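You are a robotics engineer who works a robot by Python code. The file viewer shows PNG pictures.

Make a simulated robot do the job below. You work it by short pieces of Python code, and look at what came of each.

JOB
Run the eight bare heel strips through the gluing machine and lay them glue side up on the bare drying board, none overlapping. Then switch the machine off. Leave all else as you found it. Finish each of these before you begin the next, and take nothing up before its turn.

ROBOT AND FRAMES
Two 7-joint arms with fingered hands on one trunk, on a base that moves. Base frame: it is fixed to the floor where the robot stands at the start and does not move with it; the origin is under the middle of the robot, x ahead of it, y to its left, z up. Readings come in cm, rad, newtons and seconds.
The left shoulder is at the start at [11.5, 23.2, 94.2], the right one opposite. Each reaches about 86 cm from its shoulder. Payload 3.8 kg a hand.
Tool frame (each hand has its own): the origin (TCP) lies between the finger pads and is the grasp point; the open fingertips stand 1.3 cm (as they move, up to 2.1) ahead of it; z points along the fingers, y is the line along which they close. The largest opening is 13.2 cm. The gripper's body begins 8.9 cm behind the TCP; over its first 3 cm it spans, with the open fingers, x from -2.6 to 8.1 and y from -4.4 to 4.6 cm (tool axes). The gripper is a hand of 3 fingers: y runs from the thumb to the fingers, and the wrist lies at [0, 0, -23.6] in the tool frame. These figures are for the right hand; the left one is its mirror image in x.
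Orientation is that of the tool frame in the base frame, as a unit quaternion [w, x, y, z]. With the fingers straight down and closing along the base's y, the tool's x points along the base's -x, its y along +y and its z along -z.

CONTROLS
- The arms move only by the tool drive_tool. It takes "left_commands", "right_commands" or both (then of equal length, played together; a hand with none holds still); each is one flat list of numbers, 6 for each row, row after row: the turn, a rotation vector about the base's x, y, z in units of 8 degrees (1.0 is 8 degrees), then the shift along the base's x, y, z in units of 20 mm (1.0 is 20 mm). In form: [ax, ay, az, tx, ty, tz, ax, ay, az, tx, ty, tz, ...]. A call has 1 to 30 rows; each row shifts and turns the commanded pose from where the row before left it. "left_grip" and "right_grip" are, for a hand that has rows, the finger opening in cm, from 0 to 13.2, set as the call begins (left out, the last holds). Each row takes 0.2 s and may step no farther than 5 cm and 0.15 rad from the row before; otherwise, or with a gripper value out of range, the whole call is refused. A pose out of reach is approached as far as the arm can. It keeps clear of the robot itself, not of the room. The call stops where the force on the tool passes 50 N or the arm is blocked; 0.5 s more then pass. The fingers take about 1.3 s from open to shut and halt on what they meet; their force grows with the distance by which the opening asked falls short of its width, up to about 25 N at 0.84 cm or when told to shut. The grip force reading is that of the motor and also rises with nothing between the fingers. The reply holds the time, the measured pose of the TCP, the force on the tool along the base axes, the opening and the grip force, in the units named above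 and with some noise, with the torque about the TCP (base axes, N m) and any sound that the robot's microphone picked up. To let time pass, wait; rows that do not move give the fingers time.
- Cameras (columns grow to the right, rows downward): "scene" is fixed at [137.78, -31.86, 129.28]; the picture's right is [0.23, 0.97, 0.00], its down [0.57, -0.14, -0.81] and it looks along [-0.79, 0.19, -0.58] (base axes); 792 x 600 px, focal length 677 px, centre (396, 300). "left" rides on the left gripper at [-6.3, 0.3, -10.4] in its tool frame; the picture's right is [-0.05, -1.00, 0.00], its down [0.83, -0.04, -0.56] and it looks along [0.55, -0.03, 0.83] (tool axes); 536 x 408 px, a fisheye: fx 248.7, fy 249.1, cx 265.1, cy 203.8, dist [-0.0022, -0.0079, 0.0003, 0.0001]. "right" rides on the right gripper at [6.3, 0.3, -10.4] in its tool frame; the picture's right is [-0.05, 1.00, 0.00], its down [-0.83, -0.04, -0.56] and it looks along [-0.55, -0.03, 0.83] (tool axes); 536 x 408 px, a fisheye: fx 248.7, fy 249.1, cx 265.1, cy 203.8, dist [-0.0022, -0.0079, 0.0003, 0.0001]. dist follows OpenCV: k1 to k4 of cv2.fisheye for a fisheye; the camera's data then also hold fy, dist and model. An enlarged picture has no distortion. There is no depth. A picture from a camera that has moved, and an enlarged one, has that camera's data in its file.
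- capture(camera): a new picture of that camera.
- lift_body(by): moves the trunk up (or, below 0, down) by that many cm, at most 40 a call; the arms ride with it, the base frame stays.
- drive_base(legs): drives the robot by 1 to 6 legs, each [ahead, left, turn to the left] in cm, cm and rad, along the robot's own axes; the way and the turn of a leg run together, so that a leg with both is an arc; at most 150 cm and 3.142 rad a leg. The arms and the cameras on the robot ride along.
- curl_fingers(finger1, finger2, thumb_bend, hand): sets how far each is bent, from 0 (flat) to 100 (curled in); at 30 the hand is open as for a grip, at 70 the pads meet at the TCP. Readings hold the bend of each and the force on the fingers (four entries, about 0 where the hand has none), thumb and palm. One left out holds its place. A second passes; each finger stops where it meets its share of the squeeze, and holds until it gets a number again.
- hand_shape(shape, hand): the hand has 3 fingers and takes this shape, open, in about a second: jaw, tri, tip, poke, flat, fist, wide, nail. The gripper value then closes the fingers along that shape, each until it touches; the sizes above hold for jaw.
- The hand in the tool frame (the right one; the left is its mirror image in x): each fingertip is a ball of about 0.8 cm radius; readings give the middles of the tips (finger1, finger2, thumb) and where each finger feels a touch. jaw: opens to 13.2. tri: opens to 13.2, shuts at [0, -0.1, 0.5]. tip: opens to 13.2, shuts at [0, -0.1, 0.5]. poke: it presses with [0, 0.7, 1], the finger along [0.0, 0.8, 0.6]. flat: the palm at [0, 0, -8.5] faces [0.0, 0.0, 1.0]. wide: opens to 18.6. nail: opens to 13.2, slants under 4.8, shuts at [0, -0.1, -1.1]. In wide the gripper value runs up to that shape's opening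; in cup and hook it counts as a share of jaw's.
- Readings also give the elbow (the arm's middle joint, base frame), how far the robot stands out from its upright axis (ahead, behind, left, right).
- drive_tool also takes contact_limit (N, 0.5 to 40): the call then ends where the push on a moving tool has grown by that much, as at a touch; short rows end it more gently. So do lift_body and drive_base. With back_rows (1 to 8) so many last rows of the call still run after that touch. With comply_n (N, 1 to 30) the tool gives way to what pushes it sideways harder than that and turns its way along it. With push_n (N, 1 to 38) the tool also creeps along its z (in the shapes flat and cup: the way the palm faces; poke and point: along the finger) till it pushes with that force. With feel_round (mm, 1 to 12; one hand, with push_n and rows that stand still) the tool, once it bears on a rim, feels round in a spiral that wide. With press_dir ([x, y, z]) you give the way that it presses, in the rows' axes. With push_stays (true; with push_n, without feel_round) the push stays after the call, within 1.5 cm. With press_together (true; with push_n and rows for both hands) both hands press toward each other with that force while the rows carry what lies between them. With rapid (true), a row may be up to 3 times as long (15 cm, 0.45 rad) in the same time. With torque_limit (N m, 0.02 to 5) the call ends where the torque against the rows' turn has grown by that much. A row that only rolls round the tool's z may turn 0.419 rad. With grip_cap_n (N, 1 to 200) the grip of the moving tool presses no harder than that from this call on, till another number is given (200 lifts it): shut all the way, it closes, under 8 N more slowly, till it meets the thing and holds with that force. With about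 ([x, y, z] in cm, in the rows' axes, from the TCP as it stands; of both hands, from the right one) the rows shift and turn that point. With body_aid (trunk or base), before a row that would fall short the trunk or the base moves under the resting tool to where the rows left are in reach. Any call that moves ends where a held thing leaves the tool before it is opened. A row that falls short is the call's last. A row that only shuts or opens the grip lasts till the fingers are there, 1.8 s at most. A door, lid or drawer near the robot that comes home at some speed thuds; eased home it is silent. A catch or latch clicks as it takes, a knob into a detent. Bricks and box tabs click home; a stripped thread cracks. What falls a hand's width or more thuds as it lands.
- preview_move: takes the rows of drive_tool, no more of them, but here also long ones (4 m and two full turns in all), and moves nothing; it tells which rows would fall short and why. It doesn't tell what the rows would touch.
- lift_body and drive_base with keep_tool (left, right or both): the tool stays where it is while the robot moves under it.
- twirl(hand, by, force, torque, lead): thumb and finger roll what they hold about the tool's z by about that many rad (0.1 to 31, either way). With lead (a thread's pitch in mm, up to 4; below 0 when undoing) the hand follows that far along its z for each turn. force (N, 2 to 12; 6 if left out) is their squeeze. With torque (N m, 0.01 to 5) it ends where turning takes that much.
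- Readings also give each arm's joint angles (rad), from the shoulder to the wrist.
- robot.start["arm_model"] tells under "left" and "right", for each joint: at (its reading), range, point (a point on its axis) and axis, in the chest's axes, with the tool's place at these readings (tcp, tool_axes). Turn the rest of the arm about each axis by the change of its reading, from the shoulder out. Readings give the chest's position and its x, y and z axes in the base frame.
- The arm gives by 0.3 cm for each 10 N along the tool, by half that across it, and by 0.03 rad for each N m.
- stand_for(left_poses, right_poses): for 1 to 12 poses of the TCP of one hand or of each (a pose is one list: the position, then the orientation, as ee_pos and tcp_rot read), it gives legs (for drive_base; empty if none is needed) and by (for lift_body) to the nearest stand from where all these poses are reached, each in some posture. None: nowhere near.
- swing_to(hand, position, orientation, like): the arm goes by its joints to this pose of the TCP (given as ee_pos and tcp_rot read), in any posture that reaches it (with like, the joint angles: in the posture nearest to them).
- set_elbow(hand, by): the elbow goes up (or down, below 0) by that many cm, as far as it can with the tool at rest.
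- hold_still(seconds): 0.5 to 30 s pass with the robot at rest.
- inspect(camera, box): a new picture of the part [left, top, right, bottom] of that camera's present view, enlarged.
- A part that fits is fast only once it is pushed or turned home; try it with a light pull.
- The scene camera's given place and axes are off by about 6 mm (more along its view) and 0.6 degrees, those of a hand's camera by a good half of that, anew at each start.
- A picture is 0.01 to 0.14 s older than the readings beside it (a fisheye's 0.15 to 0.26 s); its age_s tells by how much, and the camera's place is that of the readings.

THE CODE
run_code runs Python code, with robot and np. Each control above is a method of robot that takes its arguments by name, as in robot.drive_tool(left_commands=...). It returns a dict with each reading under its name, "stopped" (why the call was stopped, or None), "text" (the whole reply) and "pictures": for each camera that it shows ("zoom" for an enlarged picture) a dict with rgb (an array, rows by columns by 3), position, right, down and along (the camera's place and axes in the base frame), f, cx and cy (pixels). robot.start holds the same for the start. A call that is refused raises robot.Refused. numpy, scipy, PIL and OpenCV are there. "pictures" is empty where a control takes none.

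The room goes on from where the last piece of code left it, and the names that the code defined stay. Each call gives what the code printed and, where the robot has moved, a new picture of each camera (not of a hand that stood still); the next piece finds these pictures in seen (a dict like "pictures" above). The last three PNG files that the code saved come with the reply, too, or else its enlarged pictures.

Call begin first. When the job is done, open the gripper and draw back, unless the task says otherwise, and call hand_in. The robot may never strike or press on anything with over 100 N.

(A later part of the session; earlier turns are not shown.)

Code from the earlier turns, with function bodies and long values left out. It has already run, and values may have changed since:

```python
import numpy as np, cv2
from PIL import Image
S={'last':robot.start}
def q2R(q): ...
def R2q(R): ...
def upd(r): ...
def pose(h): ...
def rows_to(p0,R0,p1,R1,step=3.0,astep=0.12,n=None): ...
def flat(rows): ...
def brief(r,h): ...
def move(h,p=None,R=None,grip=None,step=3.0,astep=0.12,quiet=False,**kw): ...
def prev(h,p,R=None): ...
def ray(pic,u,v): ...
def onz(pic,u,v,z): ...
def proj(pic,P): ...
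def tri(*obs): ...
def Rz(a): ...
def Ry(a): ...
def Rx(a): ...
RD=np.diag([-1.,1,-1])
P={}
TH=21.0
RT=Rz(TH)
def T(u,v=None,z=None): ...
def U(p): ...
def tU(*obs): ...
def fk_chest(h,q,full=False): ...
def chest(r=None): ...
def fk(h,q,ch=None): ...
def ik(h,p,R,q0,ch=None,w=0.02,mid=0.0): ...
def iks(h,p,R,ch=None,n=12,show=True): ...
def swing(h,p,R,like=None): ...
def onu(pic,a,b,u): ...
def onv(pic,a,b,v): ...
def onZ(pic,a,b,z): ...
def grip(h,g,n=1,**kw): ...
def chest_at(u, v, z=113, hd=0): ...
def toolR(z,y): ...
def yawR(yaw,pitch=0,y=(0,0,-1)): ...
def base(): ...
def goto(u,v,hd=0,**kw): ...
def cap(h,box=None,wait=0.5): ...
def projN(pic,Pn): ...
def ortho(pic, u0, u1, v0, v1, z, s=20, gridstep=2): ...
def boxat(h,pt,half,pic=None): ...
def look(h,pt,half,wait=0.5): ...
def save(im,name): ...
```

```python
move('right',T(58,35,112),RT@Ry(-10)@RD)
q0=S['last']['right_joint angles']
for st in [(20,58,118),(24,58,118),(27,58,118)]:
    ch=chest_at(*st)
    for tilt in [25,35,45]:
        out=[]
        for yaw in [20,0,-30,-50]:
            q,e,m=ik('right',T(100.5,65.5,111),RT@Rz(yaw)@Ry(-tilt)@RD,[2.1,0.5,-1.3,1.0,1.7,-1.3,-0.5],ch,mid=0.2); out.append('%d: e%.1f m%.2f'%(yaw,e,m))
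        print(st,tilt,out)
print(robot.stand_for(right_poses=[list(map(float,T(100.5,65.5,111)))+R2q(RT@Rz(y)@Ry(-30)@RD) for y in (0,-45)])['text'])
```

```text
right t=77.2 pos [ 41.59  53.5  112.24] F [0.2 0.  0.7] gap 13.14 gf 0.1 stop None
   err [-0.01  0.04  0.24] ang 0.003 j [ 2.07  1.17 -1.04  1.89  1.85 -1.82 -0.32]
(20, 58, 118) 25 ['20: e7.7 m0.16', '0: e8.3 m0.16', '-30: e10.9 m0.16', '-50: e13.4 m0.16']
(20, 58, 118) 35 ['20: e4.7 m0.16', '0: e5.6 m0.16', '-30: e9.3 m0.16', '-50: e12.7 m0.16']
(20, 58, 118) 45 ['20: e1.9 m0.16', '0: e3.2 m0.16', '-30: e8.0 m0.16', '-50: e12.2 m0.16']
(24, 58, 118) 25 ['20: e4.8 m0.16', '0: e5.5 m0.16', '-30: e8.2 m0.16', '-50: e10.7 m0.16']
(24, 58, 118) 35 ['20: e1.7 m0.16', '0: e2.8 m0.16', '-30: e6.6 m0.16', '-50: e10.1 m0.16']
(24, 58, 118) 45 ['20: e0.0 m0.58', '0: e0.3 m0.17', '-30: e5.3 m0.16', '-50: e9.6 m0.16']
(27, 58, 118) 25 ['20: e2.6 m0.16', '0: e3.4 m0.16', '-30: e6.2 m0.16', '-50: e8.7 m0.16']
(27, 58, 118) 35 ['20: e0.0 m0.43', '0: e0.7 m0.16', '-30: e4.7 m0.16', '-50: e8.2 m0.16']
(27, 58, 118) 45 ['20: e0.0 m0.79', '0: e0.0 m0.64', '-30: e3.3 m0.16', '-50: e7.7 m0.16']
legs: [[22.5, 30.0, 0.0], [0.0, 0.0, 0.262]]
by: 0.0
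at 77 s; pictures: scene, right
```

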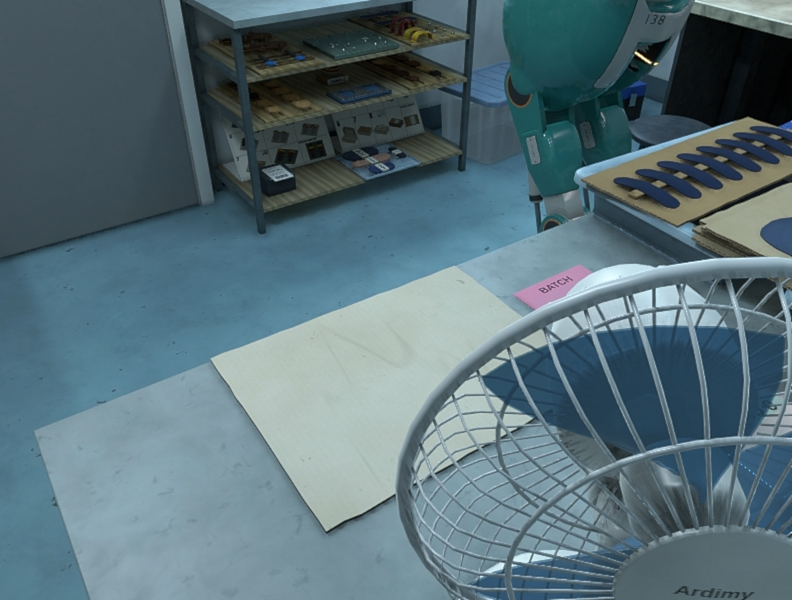

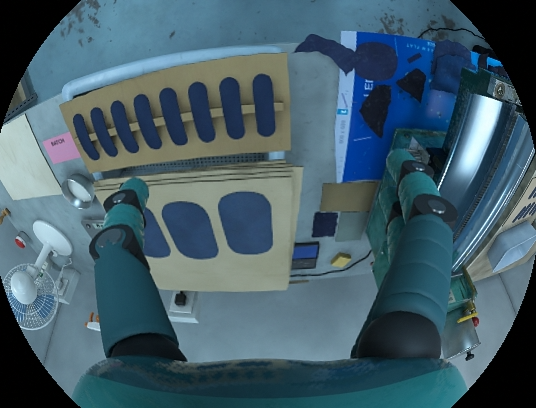

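```python
move('right',T(58,30,118),RT@Ry(-15)@RD)
r=upd(robot.lift_body(by=5)); print(r['chest position'],r['stands out'],r['trunk travel left (down, up)'])
goto(25,58,22)
print(chest(),chest_at(25,58,118,22))
q0=S['last']['right_joint angles']
for tilt in [10,20,30]:
    out=[]
    for yaw in [20,0,-25,-45]:
        q,e,m=ik('right',T(100.5,65.5,111),RT@Rz(yaw)@Ry(-tilt)@RD,[2.1,0.5,-1.3,1.0,1.7,-1.3,-0.5],mid=0.2); out.append('%d: e%.1f m%.2f'%(yaw,e,m))
    print(tilt,out)
```

```text
right t=78.4 pos [ 43.52  48.69 117.76] F [-0.4 -0.1  1.4] gap 13.14 gf 0.0 stop None
   err [ 0.12 -0.1  -0.24] ang 0.001 j [ 2.2   1.33 -1.07  1.86  1.88 -1.85 -0.46]
[-7.63, 50.94, 118.02] [47.9, 28.0, 60.9, 50.2] [-47.5, 0.6]
base [23.6  59.72 21.28] None L [ 49.76 118.23 112.96] R [ 73.2   56.94 122.87]
(array([ -0.44,  63.  , 118.01]), array([[ 0.73, -0.68,  0.11],
       [ 0.67,  0.74,  0.1 ],
       [-0.14,  0.  ,  0.99]])) (array([  3.66,  64.14, 118.  ]), array([[ 0.7 , -0.68,  0.2 ],
       [ 0.66,  0.73,  0.18],
       [-0.27,  0.  ,  0.96]]))
10 ['20: e4.8 m0.16', '0: e5.1 m0.16', '-25: e5.9 m0.16', '-45: e6.8 m0.16']
20 ['20: e1.6 m0.16', '0: e2.1 m0.16', '-25: e3.8 m0.16', '-45: e5.7 m0.16']
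30 ['20: e0.0 m0.66', '0: e0.0 m0.51', '-25: e1.8 m0.16', '-45: e4.7 m0.16']
at 82 s; pictures: scene, right, left
```

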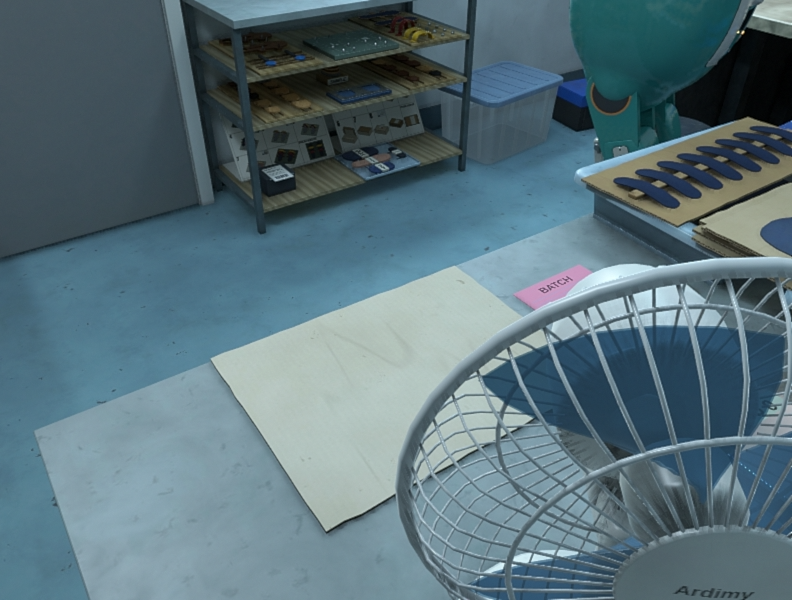

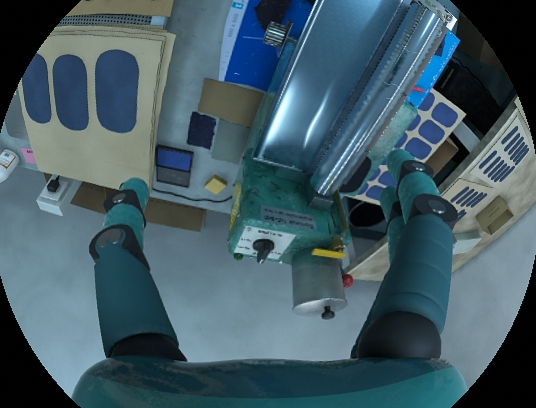

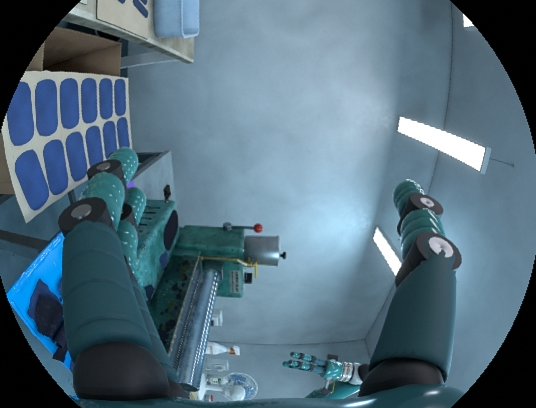

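```python
SW=T(100.5,65.5,110.5)
P['s0']=look('right',SW,35)
move('right',T(93,58,118),RT@Rz(30)@Ry(-20)@RD,grip=8)
P['s1']=look('right',SW,60)
move('right',T(97,64.5,116),RT@Rz(0)@Ry(-32)@RD,grip=5)
P['s2']=look('right',SW,70)
```

```text
right t=84.1 pos [ 66.16  87.63 118.01] F [-0.2  0.4  0.4] gap 7.84 gf 0.1 stop None
   err [0.12 0.15 0.01] ang 0.003 j [ 1.82  0.96 -1.08  1.    1.52 -1.63 -1.27]
right t=86.0 pos [ 67.21  94.85 116.22] F [-0.3  0.1  0.1] gap 4.97 gf 0.0 stop None
   err [-0.23 -0.13  0.22] ang 0.004 j [ 1.85  0.75 -1.19  0.94  1.22 -1.52 -0.63]
at 86 s; pictures: scene, right, 108_zoom.png, 112_zoom.png, 116_zoom.png
```

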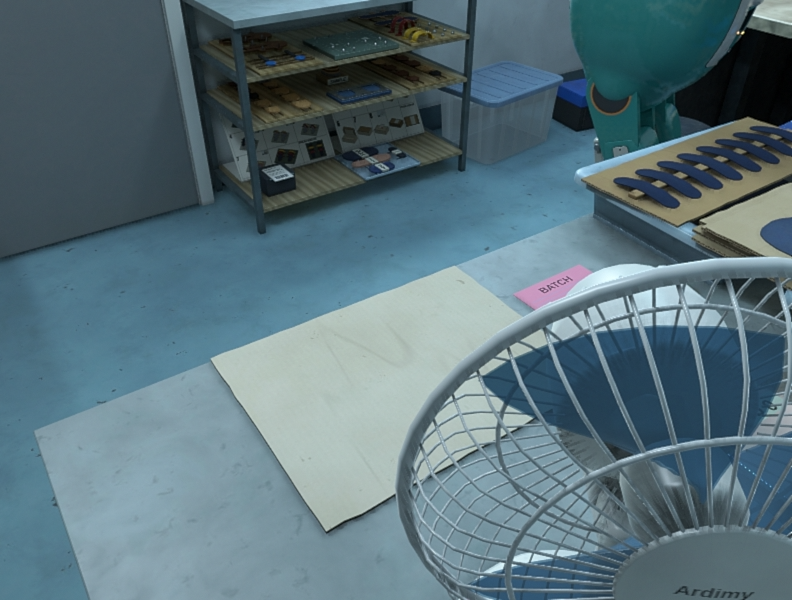

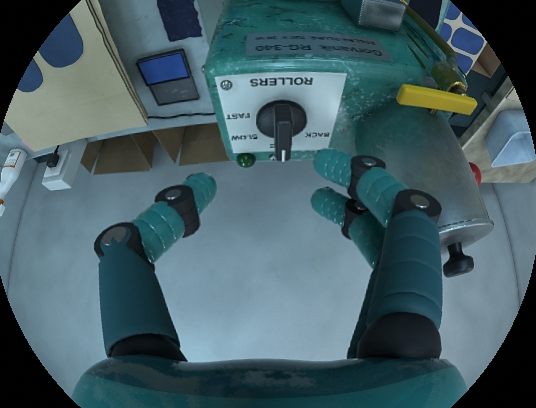

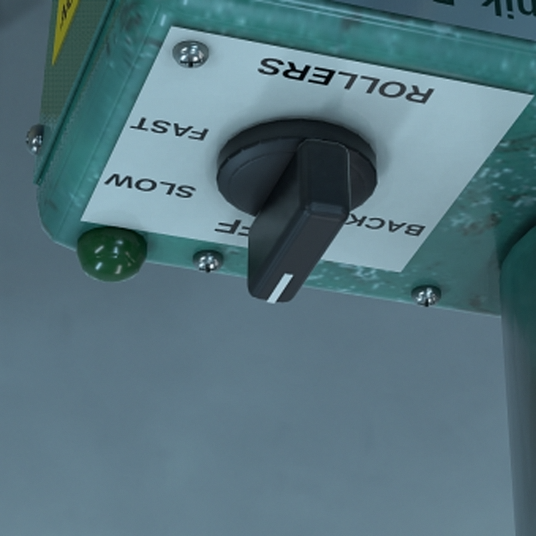

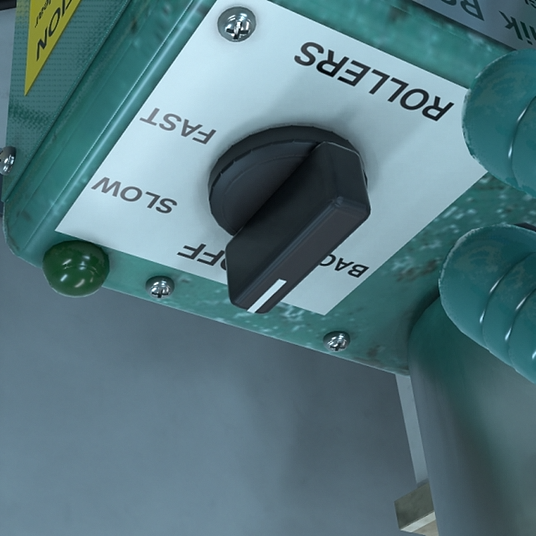

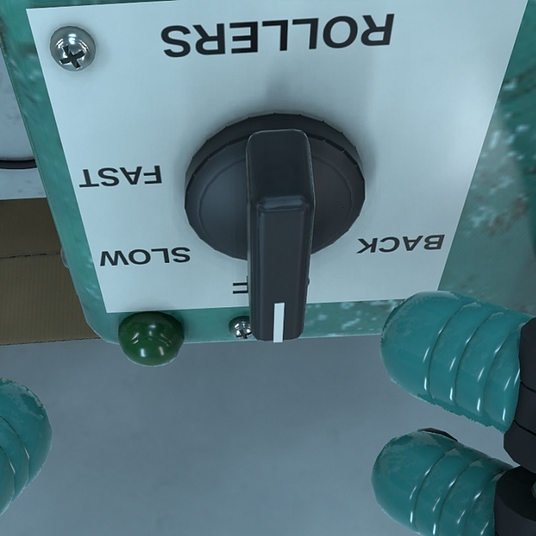

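```python
print('white far',tU((P['s0'],271,302),(P['s1'],251,311),(P['s2'],277,341)))
print('white near',tU((P['s0'],289,274),(P['s1'],283,281),(P['s2'],279,304)))
print('bar near top',tU((P['s0'],326,210),(P['s1'],353,205),(P['s2'],284,203)))
print('bar near bottom',tU((P['s0'],326,142),(P['s1'],340,147),(P['s2'],278,131)))
print('plate corner',tU((P['s0'],80,221),(P['s1'],55,231),(P['s2'],106,312)))
print('screw',tU((P['s0'],191,56),(P['s1'],237,27),(P['s2'],73,54)))
zz=tU((P['s0'],80,221),(P['s1'],55,231),(P['s2'],106,312))[0][2]
for n,uv in dict(slow=(145,257),fast=(120,177),back=(400,243),discL=(185,205),discR=(364,195)).items(): print(n,onZ(P['s2'],*uv,zz+(0.5 if 'disc' in n else 0)))
save(ortho(P['s2'],94,104,60,71,zz,s=50,gridstep=1),'o1')
```

```text
white far (array([101.46,  65.8 , 110.99]), [0.02, 0.07, 0.05])
white near (array([100.11,  65.81, 110.98]), [0.01, 0.06, 0.06])
bar near top (array([ 97.42,  65.82, 110.8 ]), [0.04, 0.09, 0.07])
bar near bottom (array([ 97.49,  65.84, 108.99]), [0.02, 0.08, 0.06])
plate corner (array([103.76,  61.56, 108.28]), [0.04, 0.07, 0.05])
screw (array([ 96.05,  62.25, 108.39]), [0.01, 0.09, 0.09])
slow [101.76  62.85 108.28]
fast [ 99.2   62.64 108.28]
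back [101.74  68.88 108.28]
discL [ 99.58  63.97 108.78]
discR [ 99.57  67.74 108.78]
at 86 s; pictures: o1.png
```

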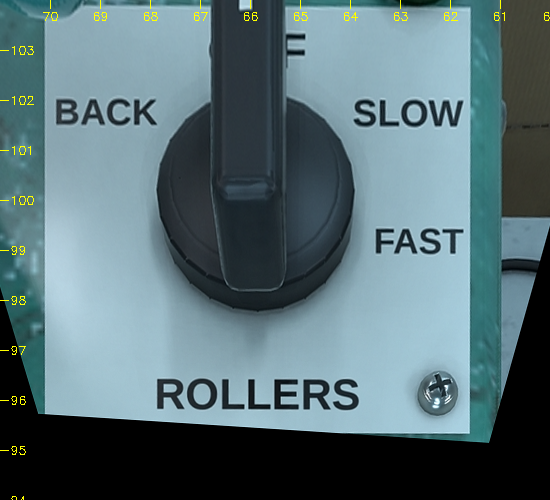

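```python
SW=T(99.5,65.83,110.25)
def swR(ang,tilt=22,az=35): return RT@Rz(ang)@Rz(az)@Ry(-tilt)@Rz(-az)@RD
def swP(ang,**k): R=swR(ang,**k); return SW-R@np.array([0,0,0.45])
move('right',T(85,55,124),swR(0))
r=upd(robot.lift_body(by=-5)); print(r['chest position'],U(r['right_ee_pos']))
goto(25,60,30)
for ang in [0,-25,-50]:
    q,e,m=ik('right',swP(ang),swR(ang),S['last']['right_joint angles'],mid=0.2); print(ang,q,e,m)
print(S['last']['stands out'])
```

```text
right t=88.1 pos [ 59.56  81.77 123.81] F [-0.9 -0.6 -0.3] gap 4.95 gf 0.0 stop None
   err [-0.08 -0.04 -0.19] ang 0.006 j [ 1.82  1.19 -0.96  1.41  1.62 -1.74 -0.52]
[2.19, 65.65, 112.97] [ 85.06  54.91 119.04]
base [24.68 59.64 30.28] None L [ 41.89 121.91 108.04] R [ 86.54  64.72 118.97]
0 [ 1.96  1.16 -1.13  1.12  1.54 -1.55 -0.63] 0.005686755957540013 0.4559013013530733
-25 [ 2.07  1.12 -1.32  1.13  1.5  -1.57 -0.15] 0.004140585337396238 0.43626511913121857
-50 [ 2.19  1.01 -1.55  1.    1.55 -1.62  0.25] 0.0007951284295401288 0.3904841752790771
[59.2, 28.0, 58.5, 51.7]
at 91 s; pictures: scene, right, left
```

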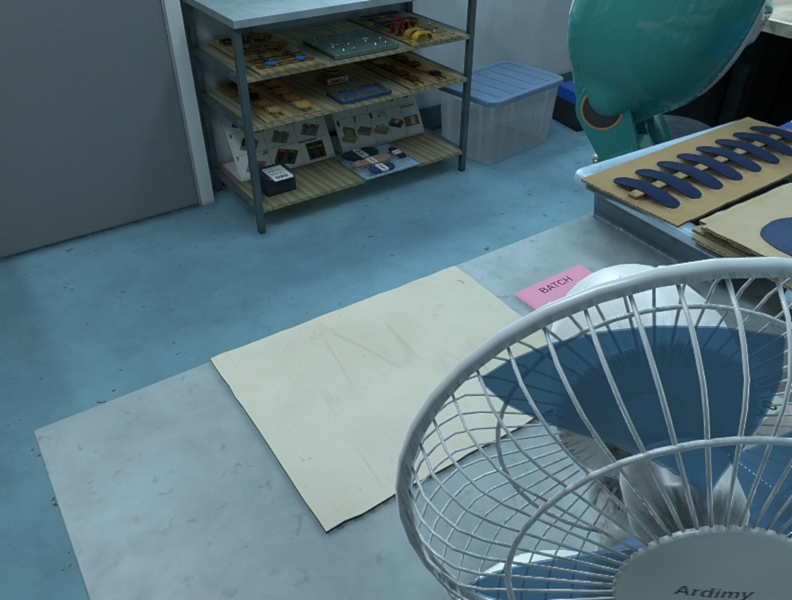

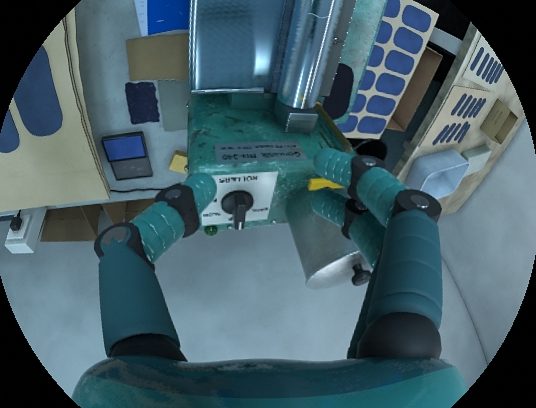

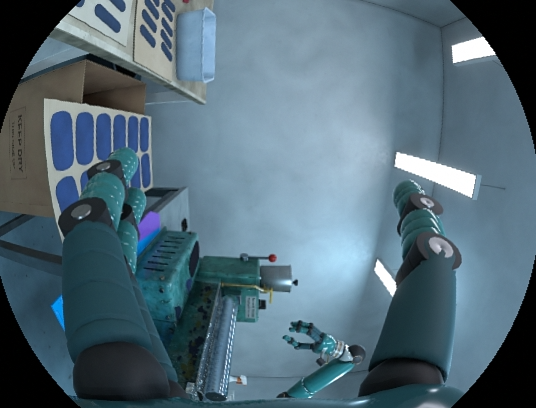

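```python
def intool(h,pic,a,b,x):
    p,R=pose(h); o,d=ray(pic,a,b); o=R.T@(o-p); d=R.T@d; return o+d*(x-o[0])/d[0]
pic=seen['right']
print('f1 knuckle',intool('right',pic,415,202,2.2),'f1 distal joint',intool('right',pic,367,162,2.1),'thumb',intool('right',pic,116,236,1.1),intool('right',pic,173,193,1.0))
move('right',swP(0)+T(-1.5,-1,5),swR(0),grip=2.8)
P['s3']=look('right',SW,80)
```

```text
f1 knuckle [ 2.2   5.28 -4.19] f1 distal joint [ 2.1   4.71 -0.83] thumb [ 1.1  -5.53 -4.05] [ 1.   -4.05 -0.9 ]
right t=91.8 pos [ 68.01  95.56 115.54] F [-0.4 -0.4 -0.9] gap 2.39 gf 0.0 stop None
   err [-0.15  0.06 -0.13] ang 0.005 j [ 1.91  1.11 -0.83  1.1   1.37 -1.77 -0.65]
at 92 s; pictures: scene, right, 125_zoom.png
```

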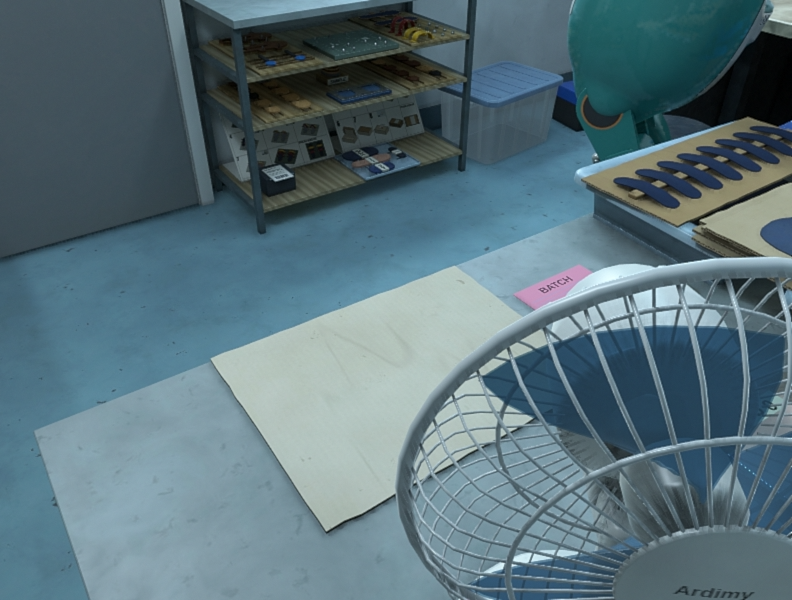

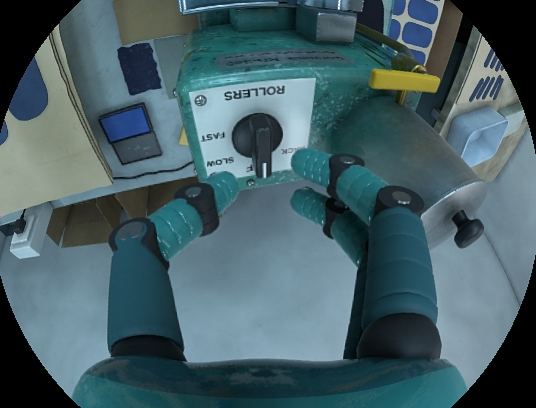

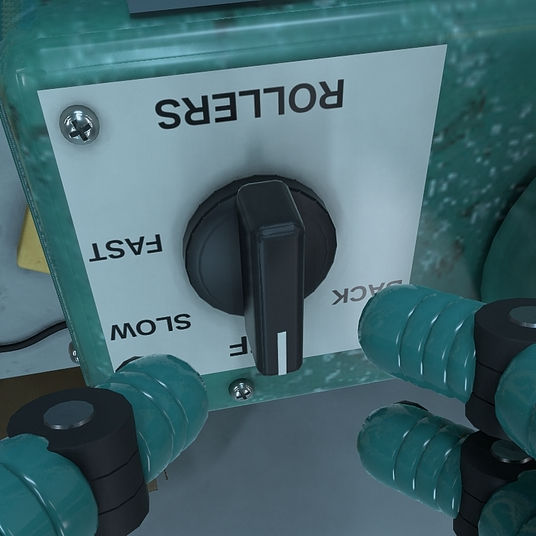

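```python
print(onZ(P['s3'],283,333,110.98),onZ(P['s3'],283,374,110.98))
r=move('right',swP(0)+T(0,0,0.15),swR(0),step=1.0,contact_limit=4)
print(r['right_finger forces'])
P['s4']=look('right',SW,90)
```

```text
[100.01  65.88 110.98] [101.37  65.86 110.98]
right t=94.7 pos [ 69.22  96.8  110.9 ] F [ 0.1  0.7 -0.1] gap 2.68 gf 0.0 stop None
   err [ 0.01 -0.18  0.08] ang 0.003 j [ 1.82  1.09 -0.83  1.1   1.35 -1.68 -0.66]
[0.0, 0.0, 0.1, 0.1, 0.2, 0.0]
at 95 s; pictures: scene, right, 130_zoom.png
```

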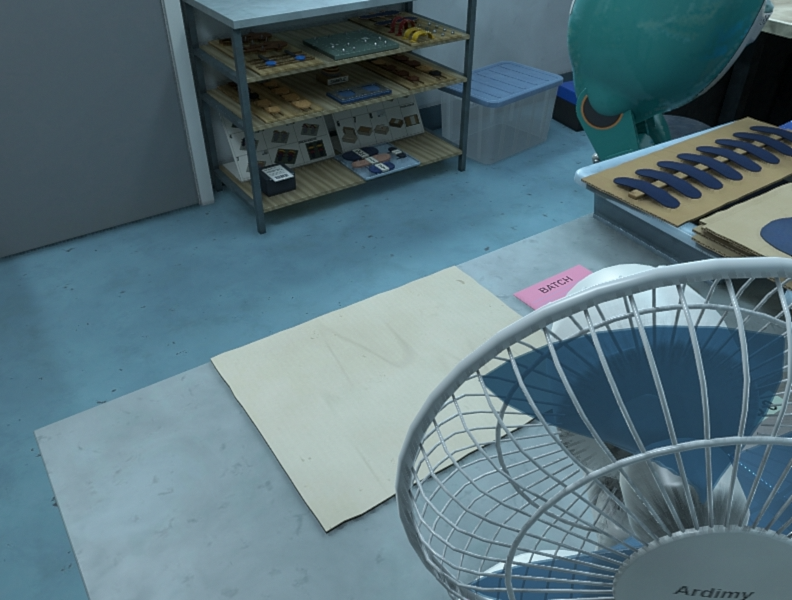

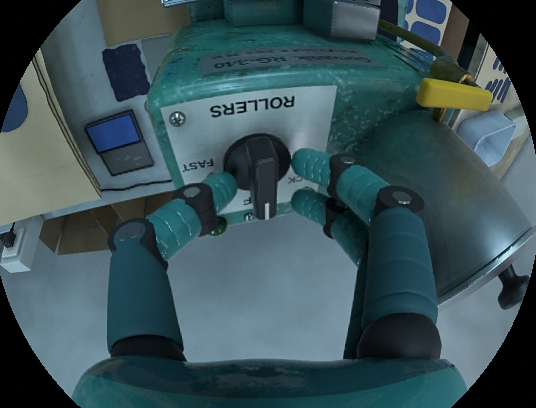

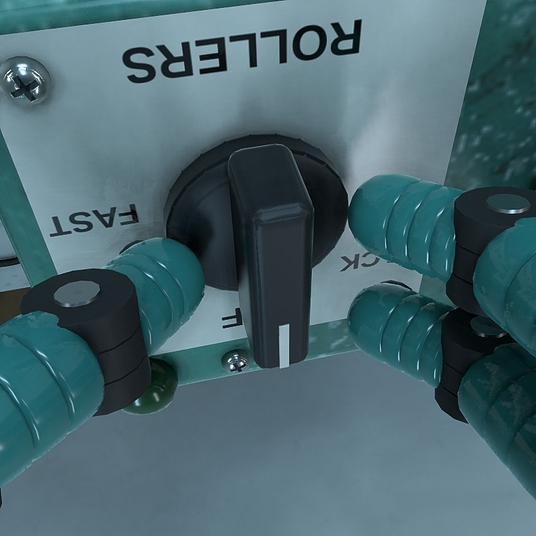

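```python
def snd(r):
    for l in r['text'].split('\n'):
        if any(k in l.lower() for k in ['sound','heard','click','hum','thud','touch']): print('   >>',l)
r=grip('right',0,n=1,grip_cap_n=15); brief(r,'right'); print(r['right_finger forces'],r['right_fingertips']); snd(r)
def turn_sw(deg,n):
    p,R=pose('right'); ab=SW-p
    r=upd(robot.drive_tool(right_commands=[0,0,deg/n/8,0,0,0]*n,about=[float(x) for x in ab],torque_limit=0.7)); brief(r,'right'); print(r['right_moment'],r['right_finger forces']); snd(r); return r
if r['right_finger_gap']>0.6:
    r=turn_sw(-25,8)
    r=turn_sw(-22,8)
    print(r['text'])
P['s5']=look('right',SW,90)
```

```text
right t=96.4 pos [ 69.31  96.75 110.83] F [ 1.3 -2.1  0.3] gap 1.32 gf 14.9 stop None
[5.4, 6.3, 0.0, 0.0, 14.3, 0.0] [[1.29, 1.31, 0.54], [-1.2, 1.3, 0.5], [0.03, -1.92, 0.52]]
   >> right_touch: [[0.99, 0.67, 0.35], [-1.15, 0.81, 0.4], [0.55, -2.1, 1.39]]
right t=98.4 pos [ 69.23  96.83 110.78] F [ 4.5 -1.9  0.8] gap 1.3 gf 15.0 stop None
[-0.25, -0.02, 0.0] [6.9, 6.8, 0.0, 0.1, 15.8, 0.0]
   >> right_touch: [[1.13, 0.72, 0.37], [-1.22, 0.64, 0.41], [0.46, -2.09, 1.45]]
right t=100.3 pos [ 69.2   96.9  110.82] F [ 2.7 -4.   1.5] gap 1.25 gf 14.7 stop None
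[-0.23, 0.12, -0.05] [7.2, 6.5, 0.0, 0.1, 16.2, 0.1]
   >> right_touch: [[1.16, 0.7, 0.42], [-1.17, 0.71, 0.37], [0.5, -1.99, 1.4]]
   >> heard: click
clock: 100.3
left_ee_pos: [-4.56, 128.79, 108.07]
left_tcp_rot: [-0.632, 0.634, -0.318, 0.313]
left_ft_force: [0.2, 0.1, 0.2]
left_moment: [-0.01, -0.01, 0.01]
left_finger_gap: 13.2
left_grip_force: 0.0
left_shape: jaw
left_bend: [30.0, 30.0, 30.0]
left_finger forces: [0.1, 0.1, 0.0, 0.0, 0.0, 0.1]
left_fingertips: [[-1.15, 7.44, 0.47], [1.2, 7.36, 0.44], [-0.04, -7.42, 0.41]]
left_joint angles: [-0.154, 0.895, 0.784, 2.215, -1.634, 0.496, -0.288]
left_elbow: [-40.54, 93.33, 95.93]
right_ee_pos: [69.2, 96.9, 110.82]
right_tcp_rot: [0.176, 0.22, 0.957, 0.069]
right_ft_force: [2.7, -4.0, 1.5]
right_moment: [-0.23, 0.12, -0.05]
right_finger_gap: 1.25
right_grip_force: 14.7
right_shape: jaw
right_bend: [67.0, 67.0, 65.0]
right_finger forces: [7.2, 6.5, 0.0, 0.1, 16.2, 0.1]
right_fingertips: [[1.22, 1.38, 0.48], [-1.19, 1.34, 0.66], [0.06, -1.82, 0.48]]
right_touch: [[1.16, 0.7, 0.42], [-1.17, 0.71, 0.37], [0.5, -1.99, 1.4]]
right_joint angles: [1.929, 0.949, -0.946, 1.009, 1.127, -1.85, 0.145]
right_elbow: [52.96, 69.15, 120.66]
right joints allow a turn about the tool's z of: [2.967, -3.142]
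trunk travel left (down, up): [-42.6, 5.5]
robot x, y, heading: [1.67, 64.53, 0.895]
stands out: [71.7, 28.0, 58.4, 44.3]
chest position: [3.09, 66.66, 113.07]
chest axes: [[0.59, 0.7339, -0.3366], [-0.7793, 0.6266, 0.0004], [0.2112, 0.262, 0.9417]]
heard: click
at 102 s; pictures: scene, right, 137_zoom.png
```

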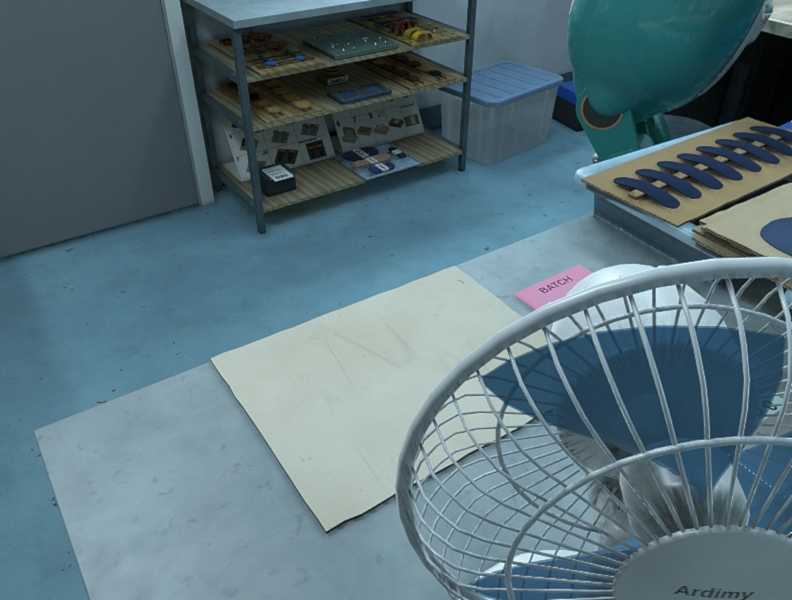

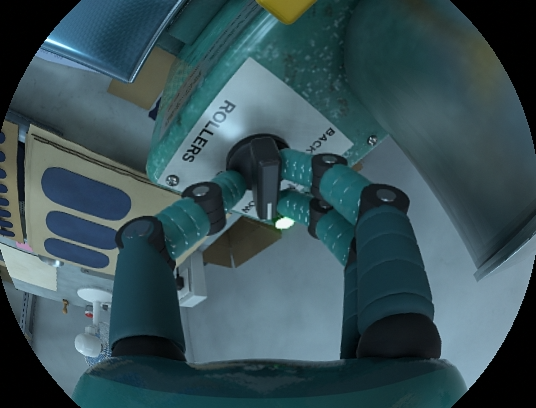

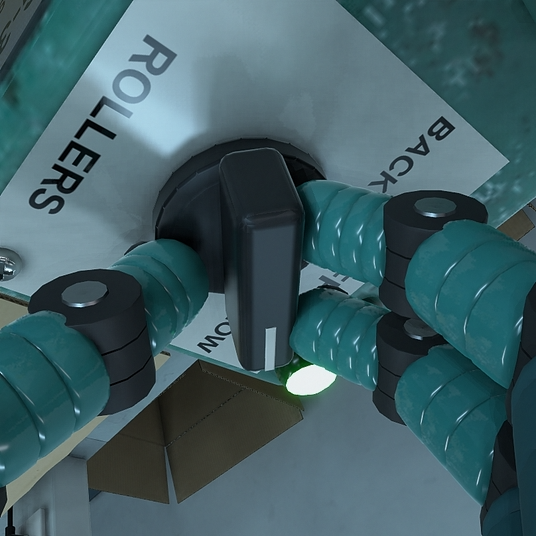

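```python
r=grip('right',3.0,n=3); snd(r)
p,R=pose('right')
r=move('right',p+T(-1,-1,5),R,step=1.5); snd(r)
r=move('right',T(93,62,119),swR(0)); snd(r)
P['s6']=look('right',SW,60)
save(ortho(P['s6'],94,104,60,71,110.98,s=40,gridstep=1),'o1')
r=move('right',T(72,60,112),RT@Rz(50)@Ry(-10)@RD); snd(r)
fr=[]
for i in range(4):
    r=robot.inspect(camera='right',box=[int(x) for x in boxat('right',T(72,74,100),70)]); fr.append((r['clock'] if 'clock' in r else None,r['pictures']['zoom'])); print(r['text'],fr[-1][1]['age_s'])
save(np.hstack([f[1]['rgb'] for f in fr[:3]]),'o2')
```

```text
right t=108.4 pos [ 68.51  95.58 115.99] F [0.7 0.1 0.2] gap 2.9 gf 0.1 stop None
   err [-0.12  0.01  0.19] ang 0.015 j [ 2.02  0.95 -0.93  0.97  1.13 -1.93  0.1 ]
right t=110.4 pos [ 64.57  91.32 119.01] F [-0.3  0.8  0.6] gap 2.9 gf 0.0 stop None
   err [-0.03  0.11  0.01] ang 0.005 j [ 1.93  1.24 -0.81  1.32  1.48 -1.85 -0.53]
right t=115.0 pos [ 45.74  81.8  111.9 ] F [-0.2  0.4  0.4] gap 2.9 gf 0.1 stop None
   err [ 0.02 -0.02 -0.1 ] ang 0.004 j [ 1.76  1.44 -0.74  2.08  1.92 -1.84 -0.76]
3.15 times; it has an f, cx and cy of its own 0.24
3.15 times; it has an f, cx and cy of its own 0.238
3.15 times; it has an f, cx and cy of its own 0.239
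3.15 times; it has an f, cx and cy of its own 0.241
at 119 s; pictures: scene, right, o1.png, o2.png
```

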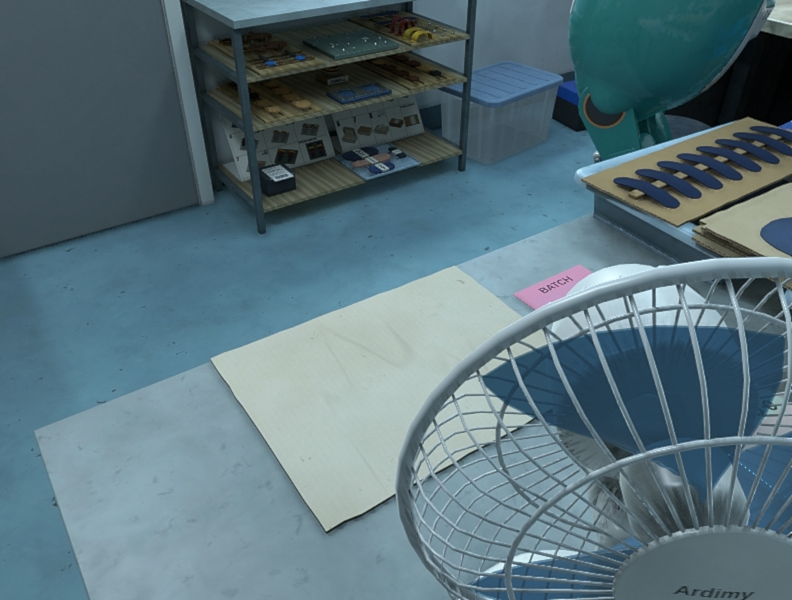

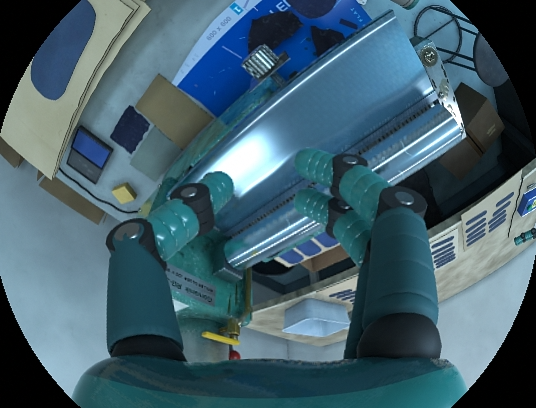

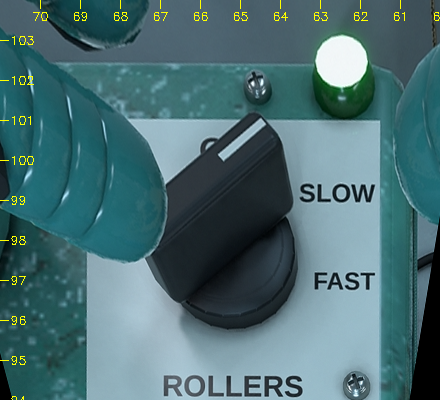

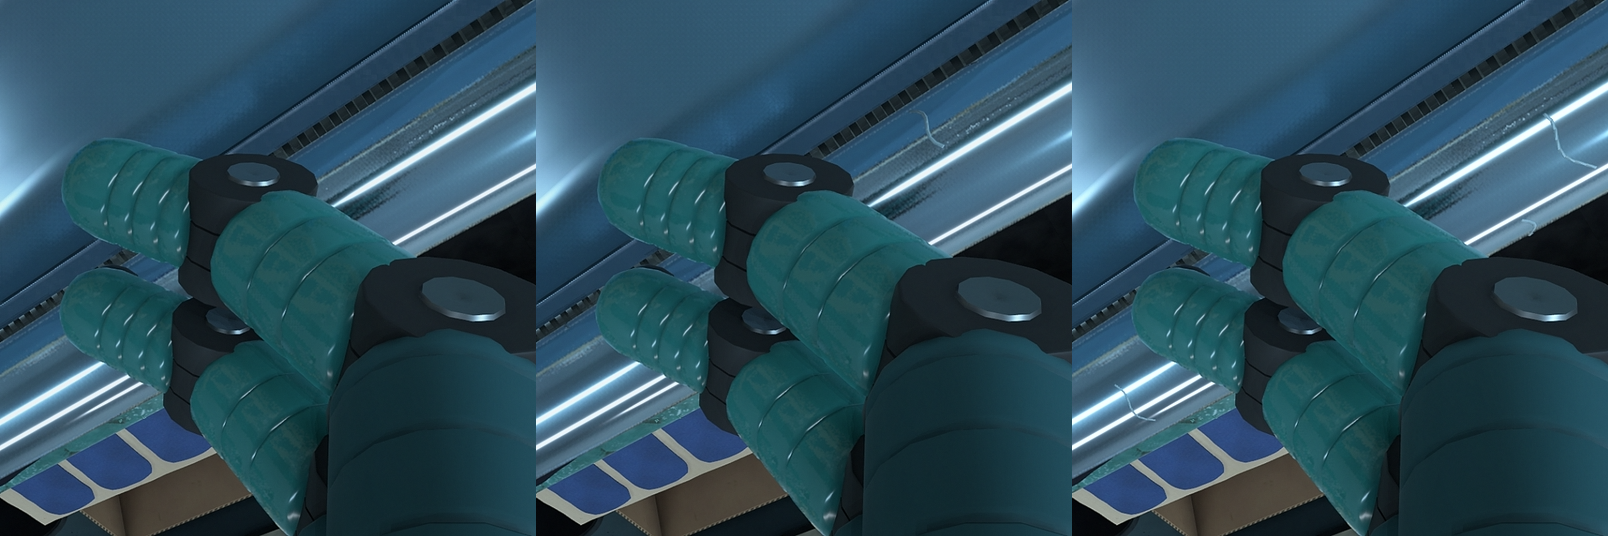

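```python
goto(12,50,0)
r=move('left',T(60,90,100),yawR(-25),grip=4)
r=robot.capture(camera='left'); print([k for k in r.keys()],r['text'])
P['h']=look('left',T(62,77,98),80)
```

```text
base [10.5  54.26  0.03] None L [ 56.2   99.   108.04] R [ 51.18  30.4  111.93]
left t=125.3 pos [ 23.75 105.72  99.99] F [ 0.5 -0.3 -0.4] gap 5.62 gf 0.0 stop None
   err [-0.01  0.2  -0.01] ang 0.003 j [ 0.01  0.8   0.43  2.15 -1.53  0.45 -0.62]
['stopped', 'text', 'taken', 'pictures'] taken
at 128 s; pictures: scene, right, left, 160_zoom.png
```

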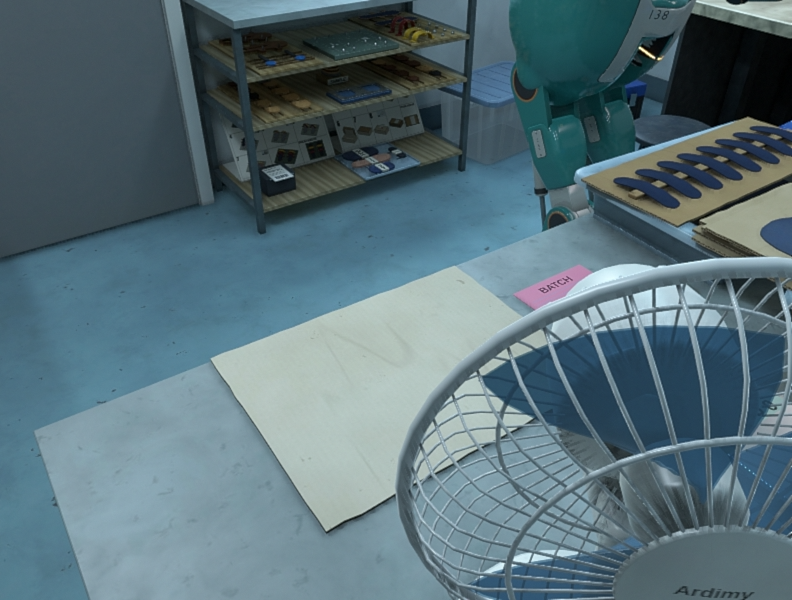

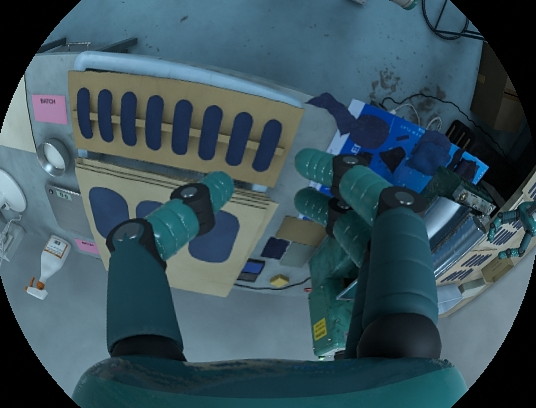

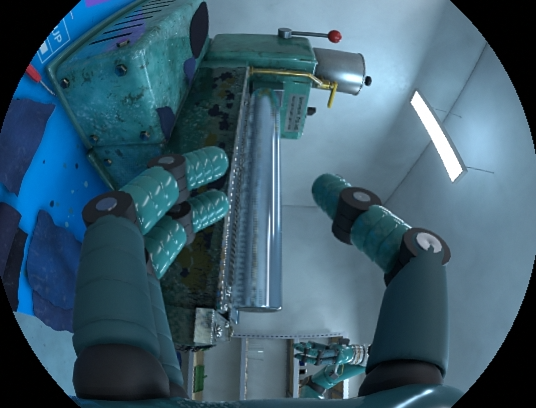

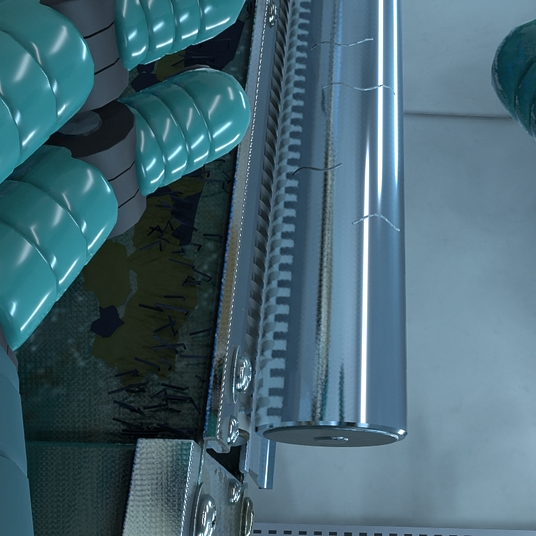

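```python
bx=[int(b) for b in boxat('left',T(68,75,100),45)]
fr=[]
for i in range(8):
    r0=upd(robot.drive_tool(left_commands=[0.]*6))
    r=robot.inspect(camera='left',box=bx); fr.append((r0['clock'],r['pictures']['zoom']))
    if i==0: print(list(r0['pictures'].keys()))
print([f[0] for f in fr])
save(np.vstack([np.hstack([f[1]['rgb'][:,100:450] for f in fr[:4]]),np.hstack([f[1]['rgb'][:,100:450] for f in fr[4:]])]),'o2')
```

```text
[]
[130.6, 131.7, 132.8, 133.9, 135.0, 136.1, 137.2, 138.3]
at 139 s; pictures: scene, o2.png
```

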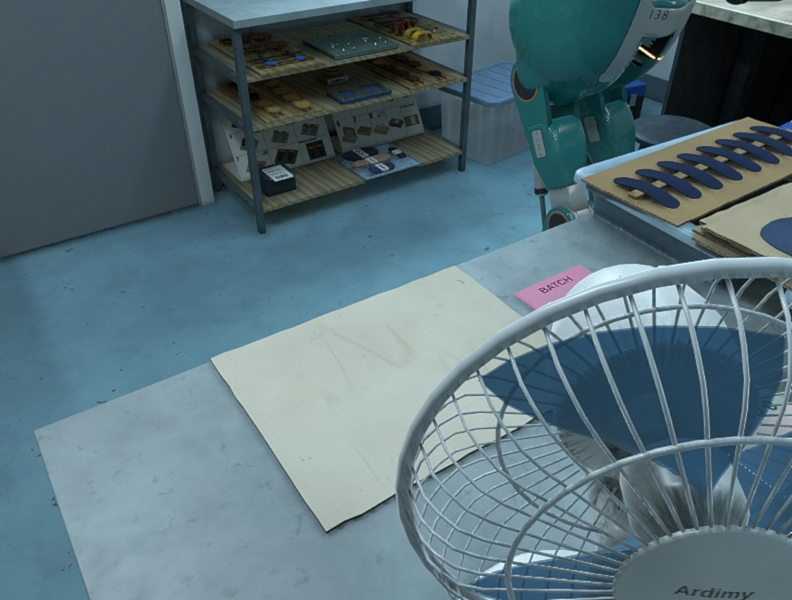

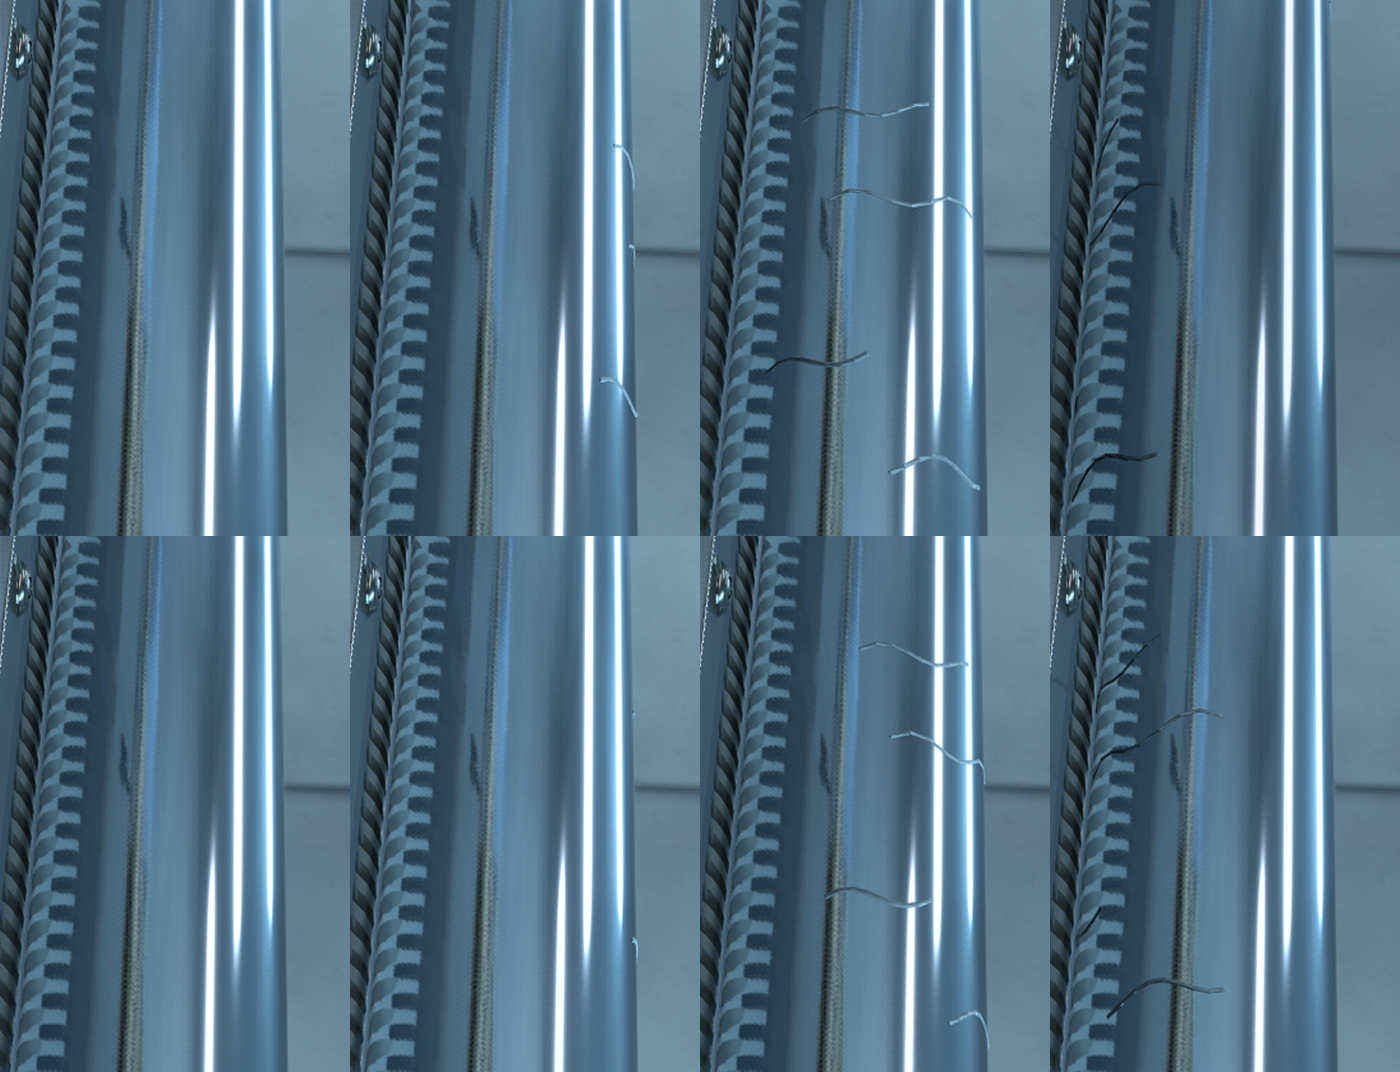

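```python
fr=[]
t0=upd(robot.drive_tool(left_commands=[0.]*6))['clock']
for i in range(12):
    r=robot.inspect(camera='left',box=bx); fr.append(r['pictures']['zoom'])
t1=upd(robot.drive_tool(left_commands=[0.]*6))['clock']
print(t0,t1)
save(np.vstack([np.hstack([f['rgb'][:,130:400] for f in fr[:6]]),np.hstack([f['rgb'][:,130:400] for f in fr[6:]])]),'o2')
```

```text
141.4 148.1
at 148 s; pictures: scene, o2.png
```

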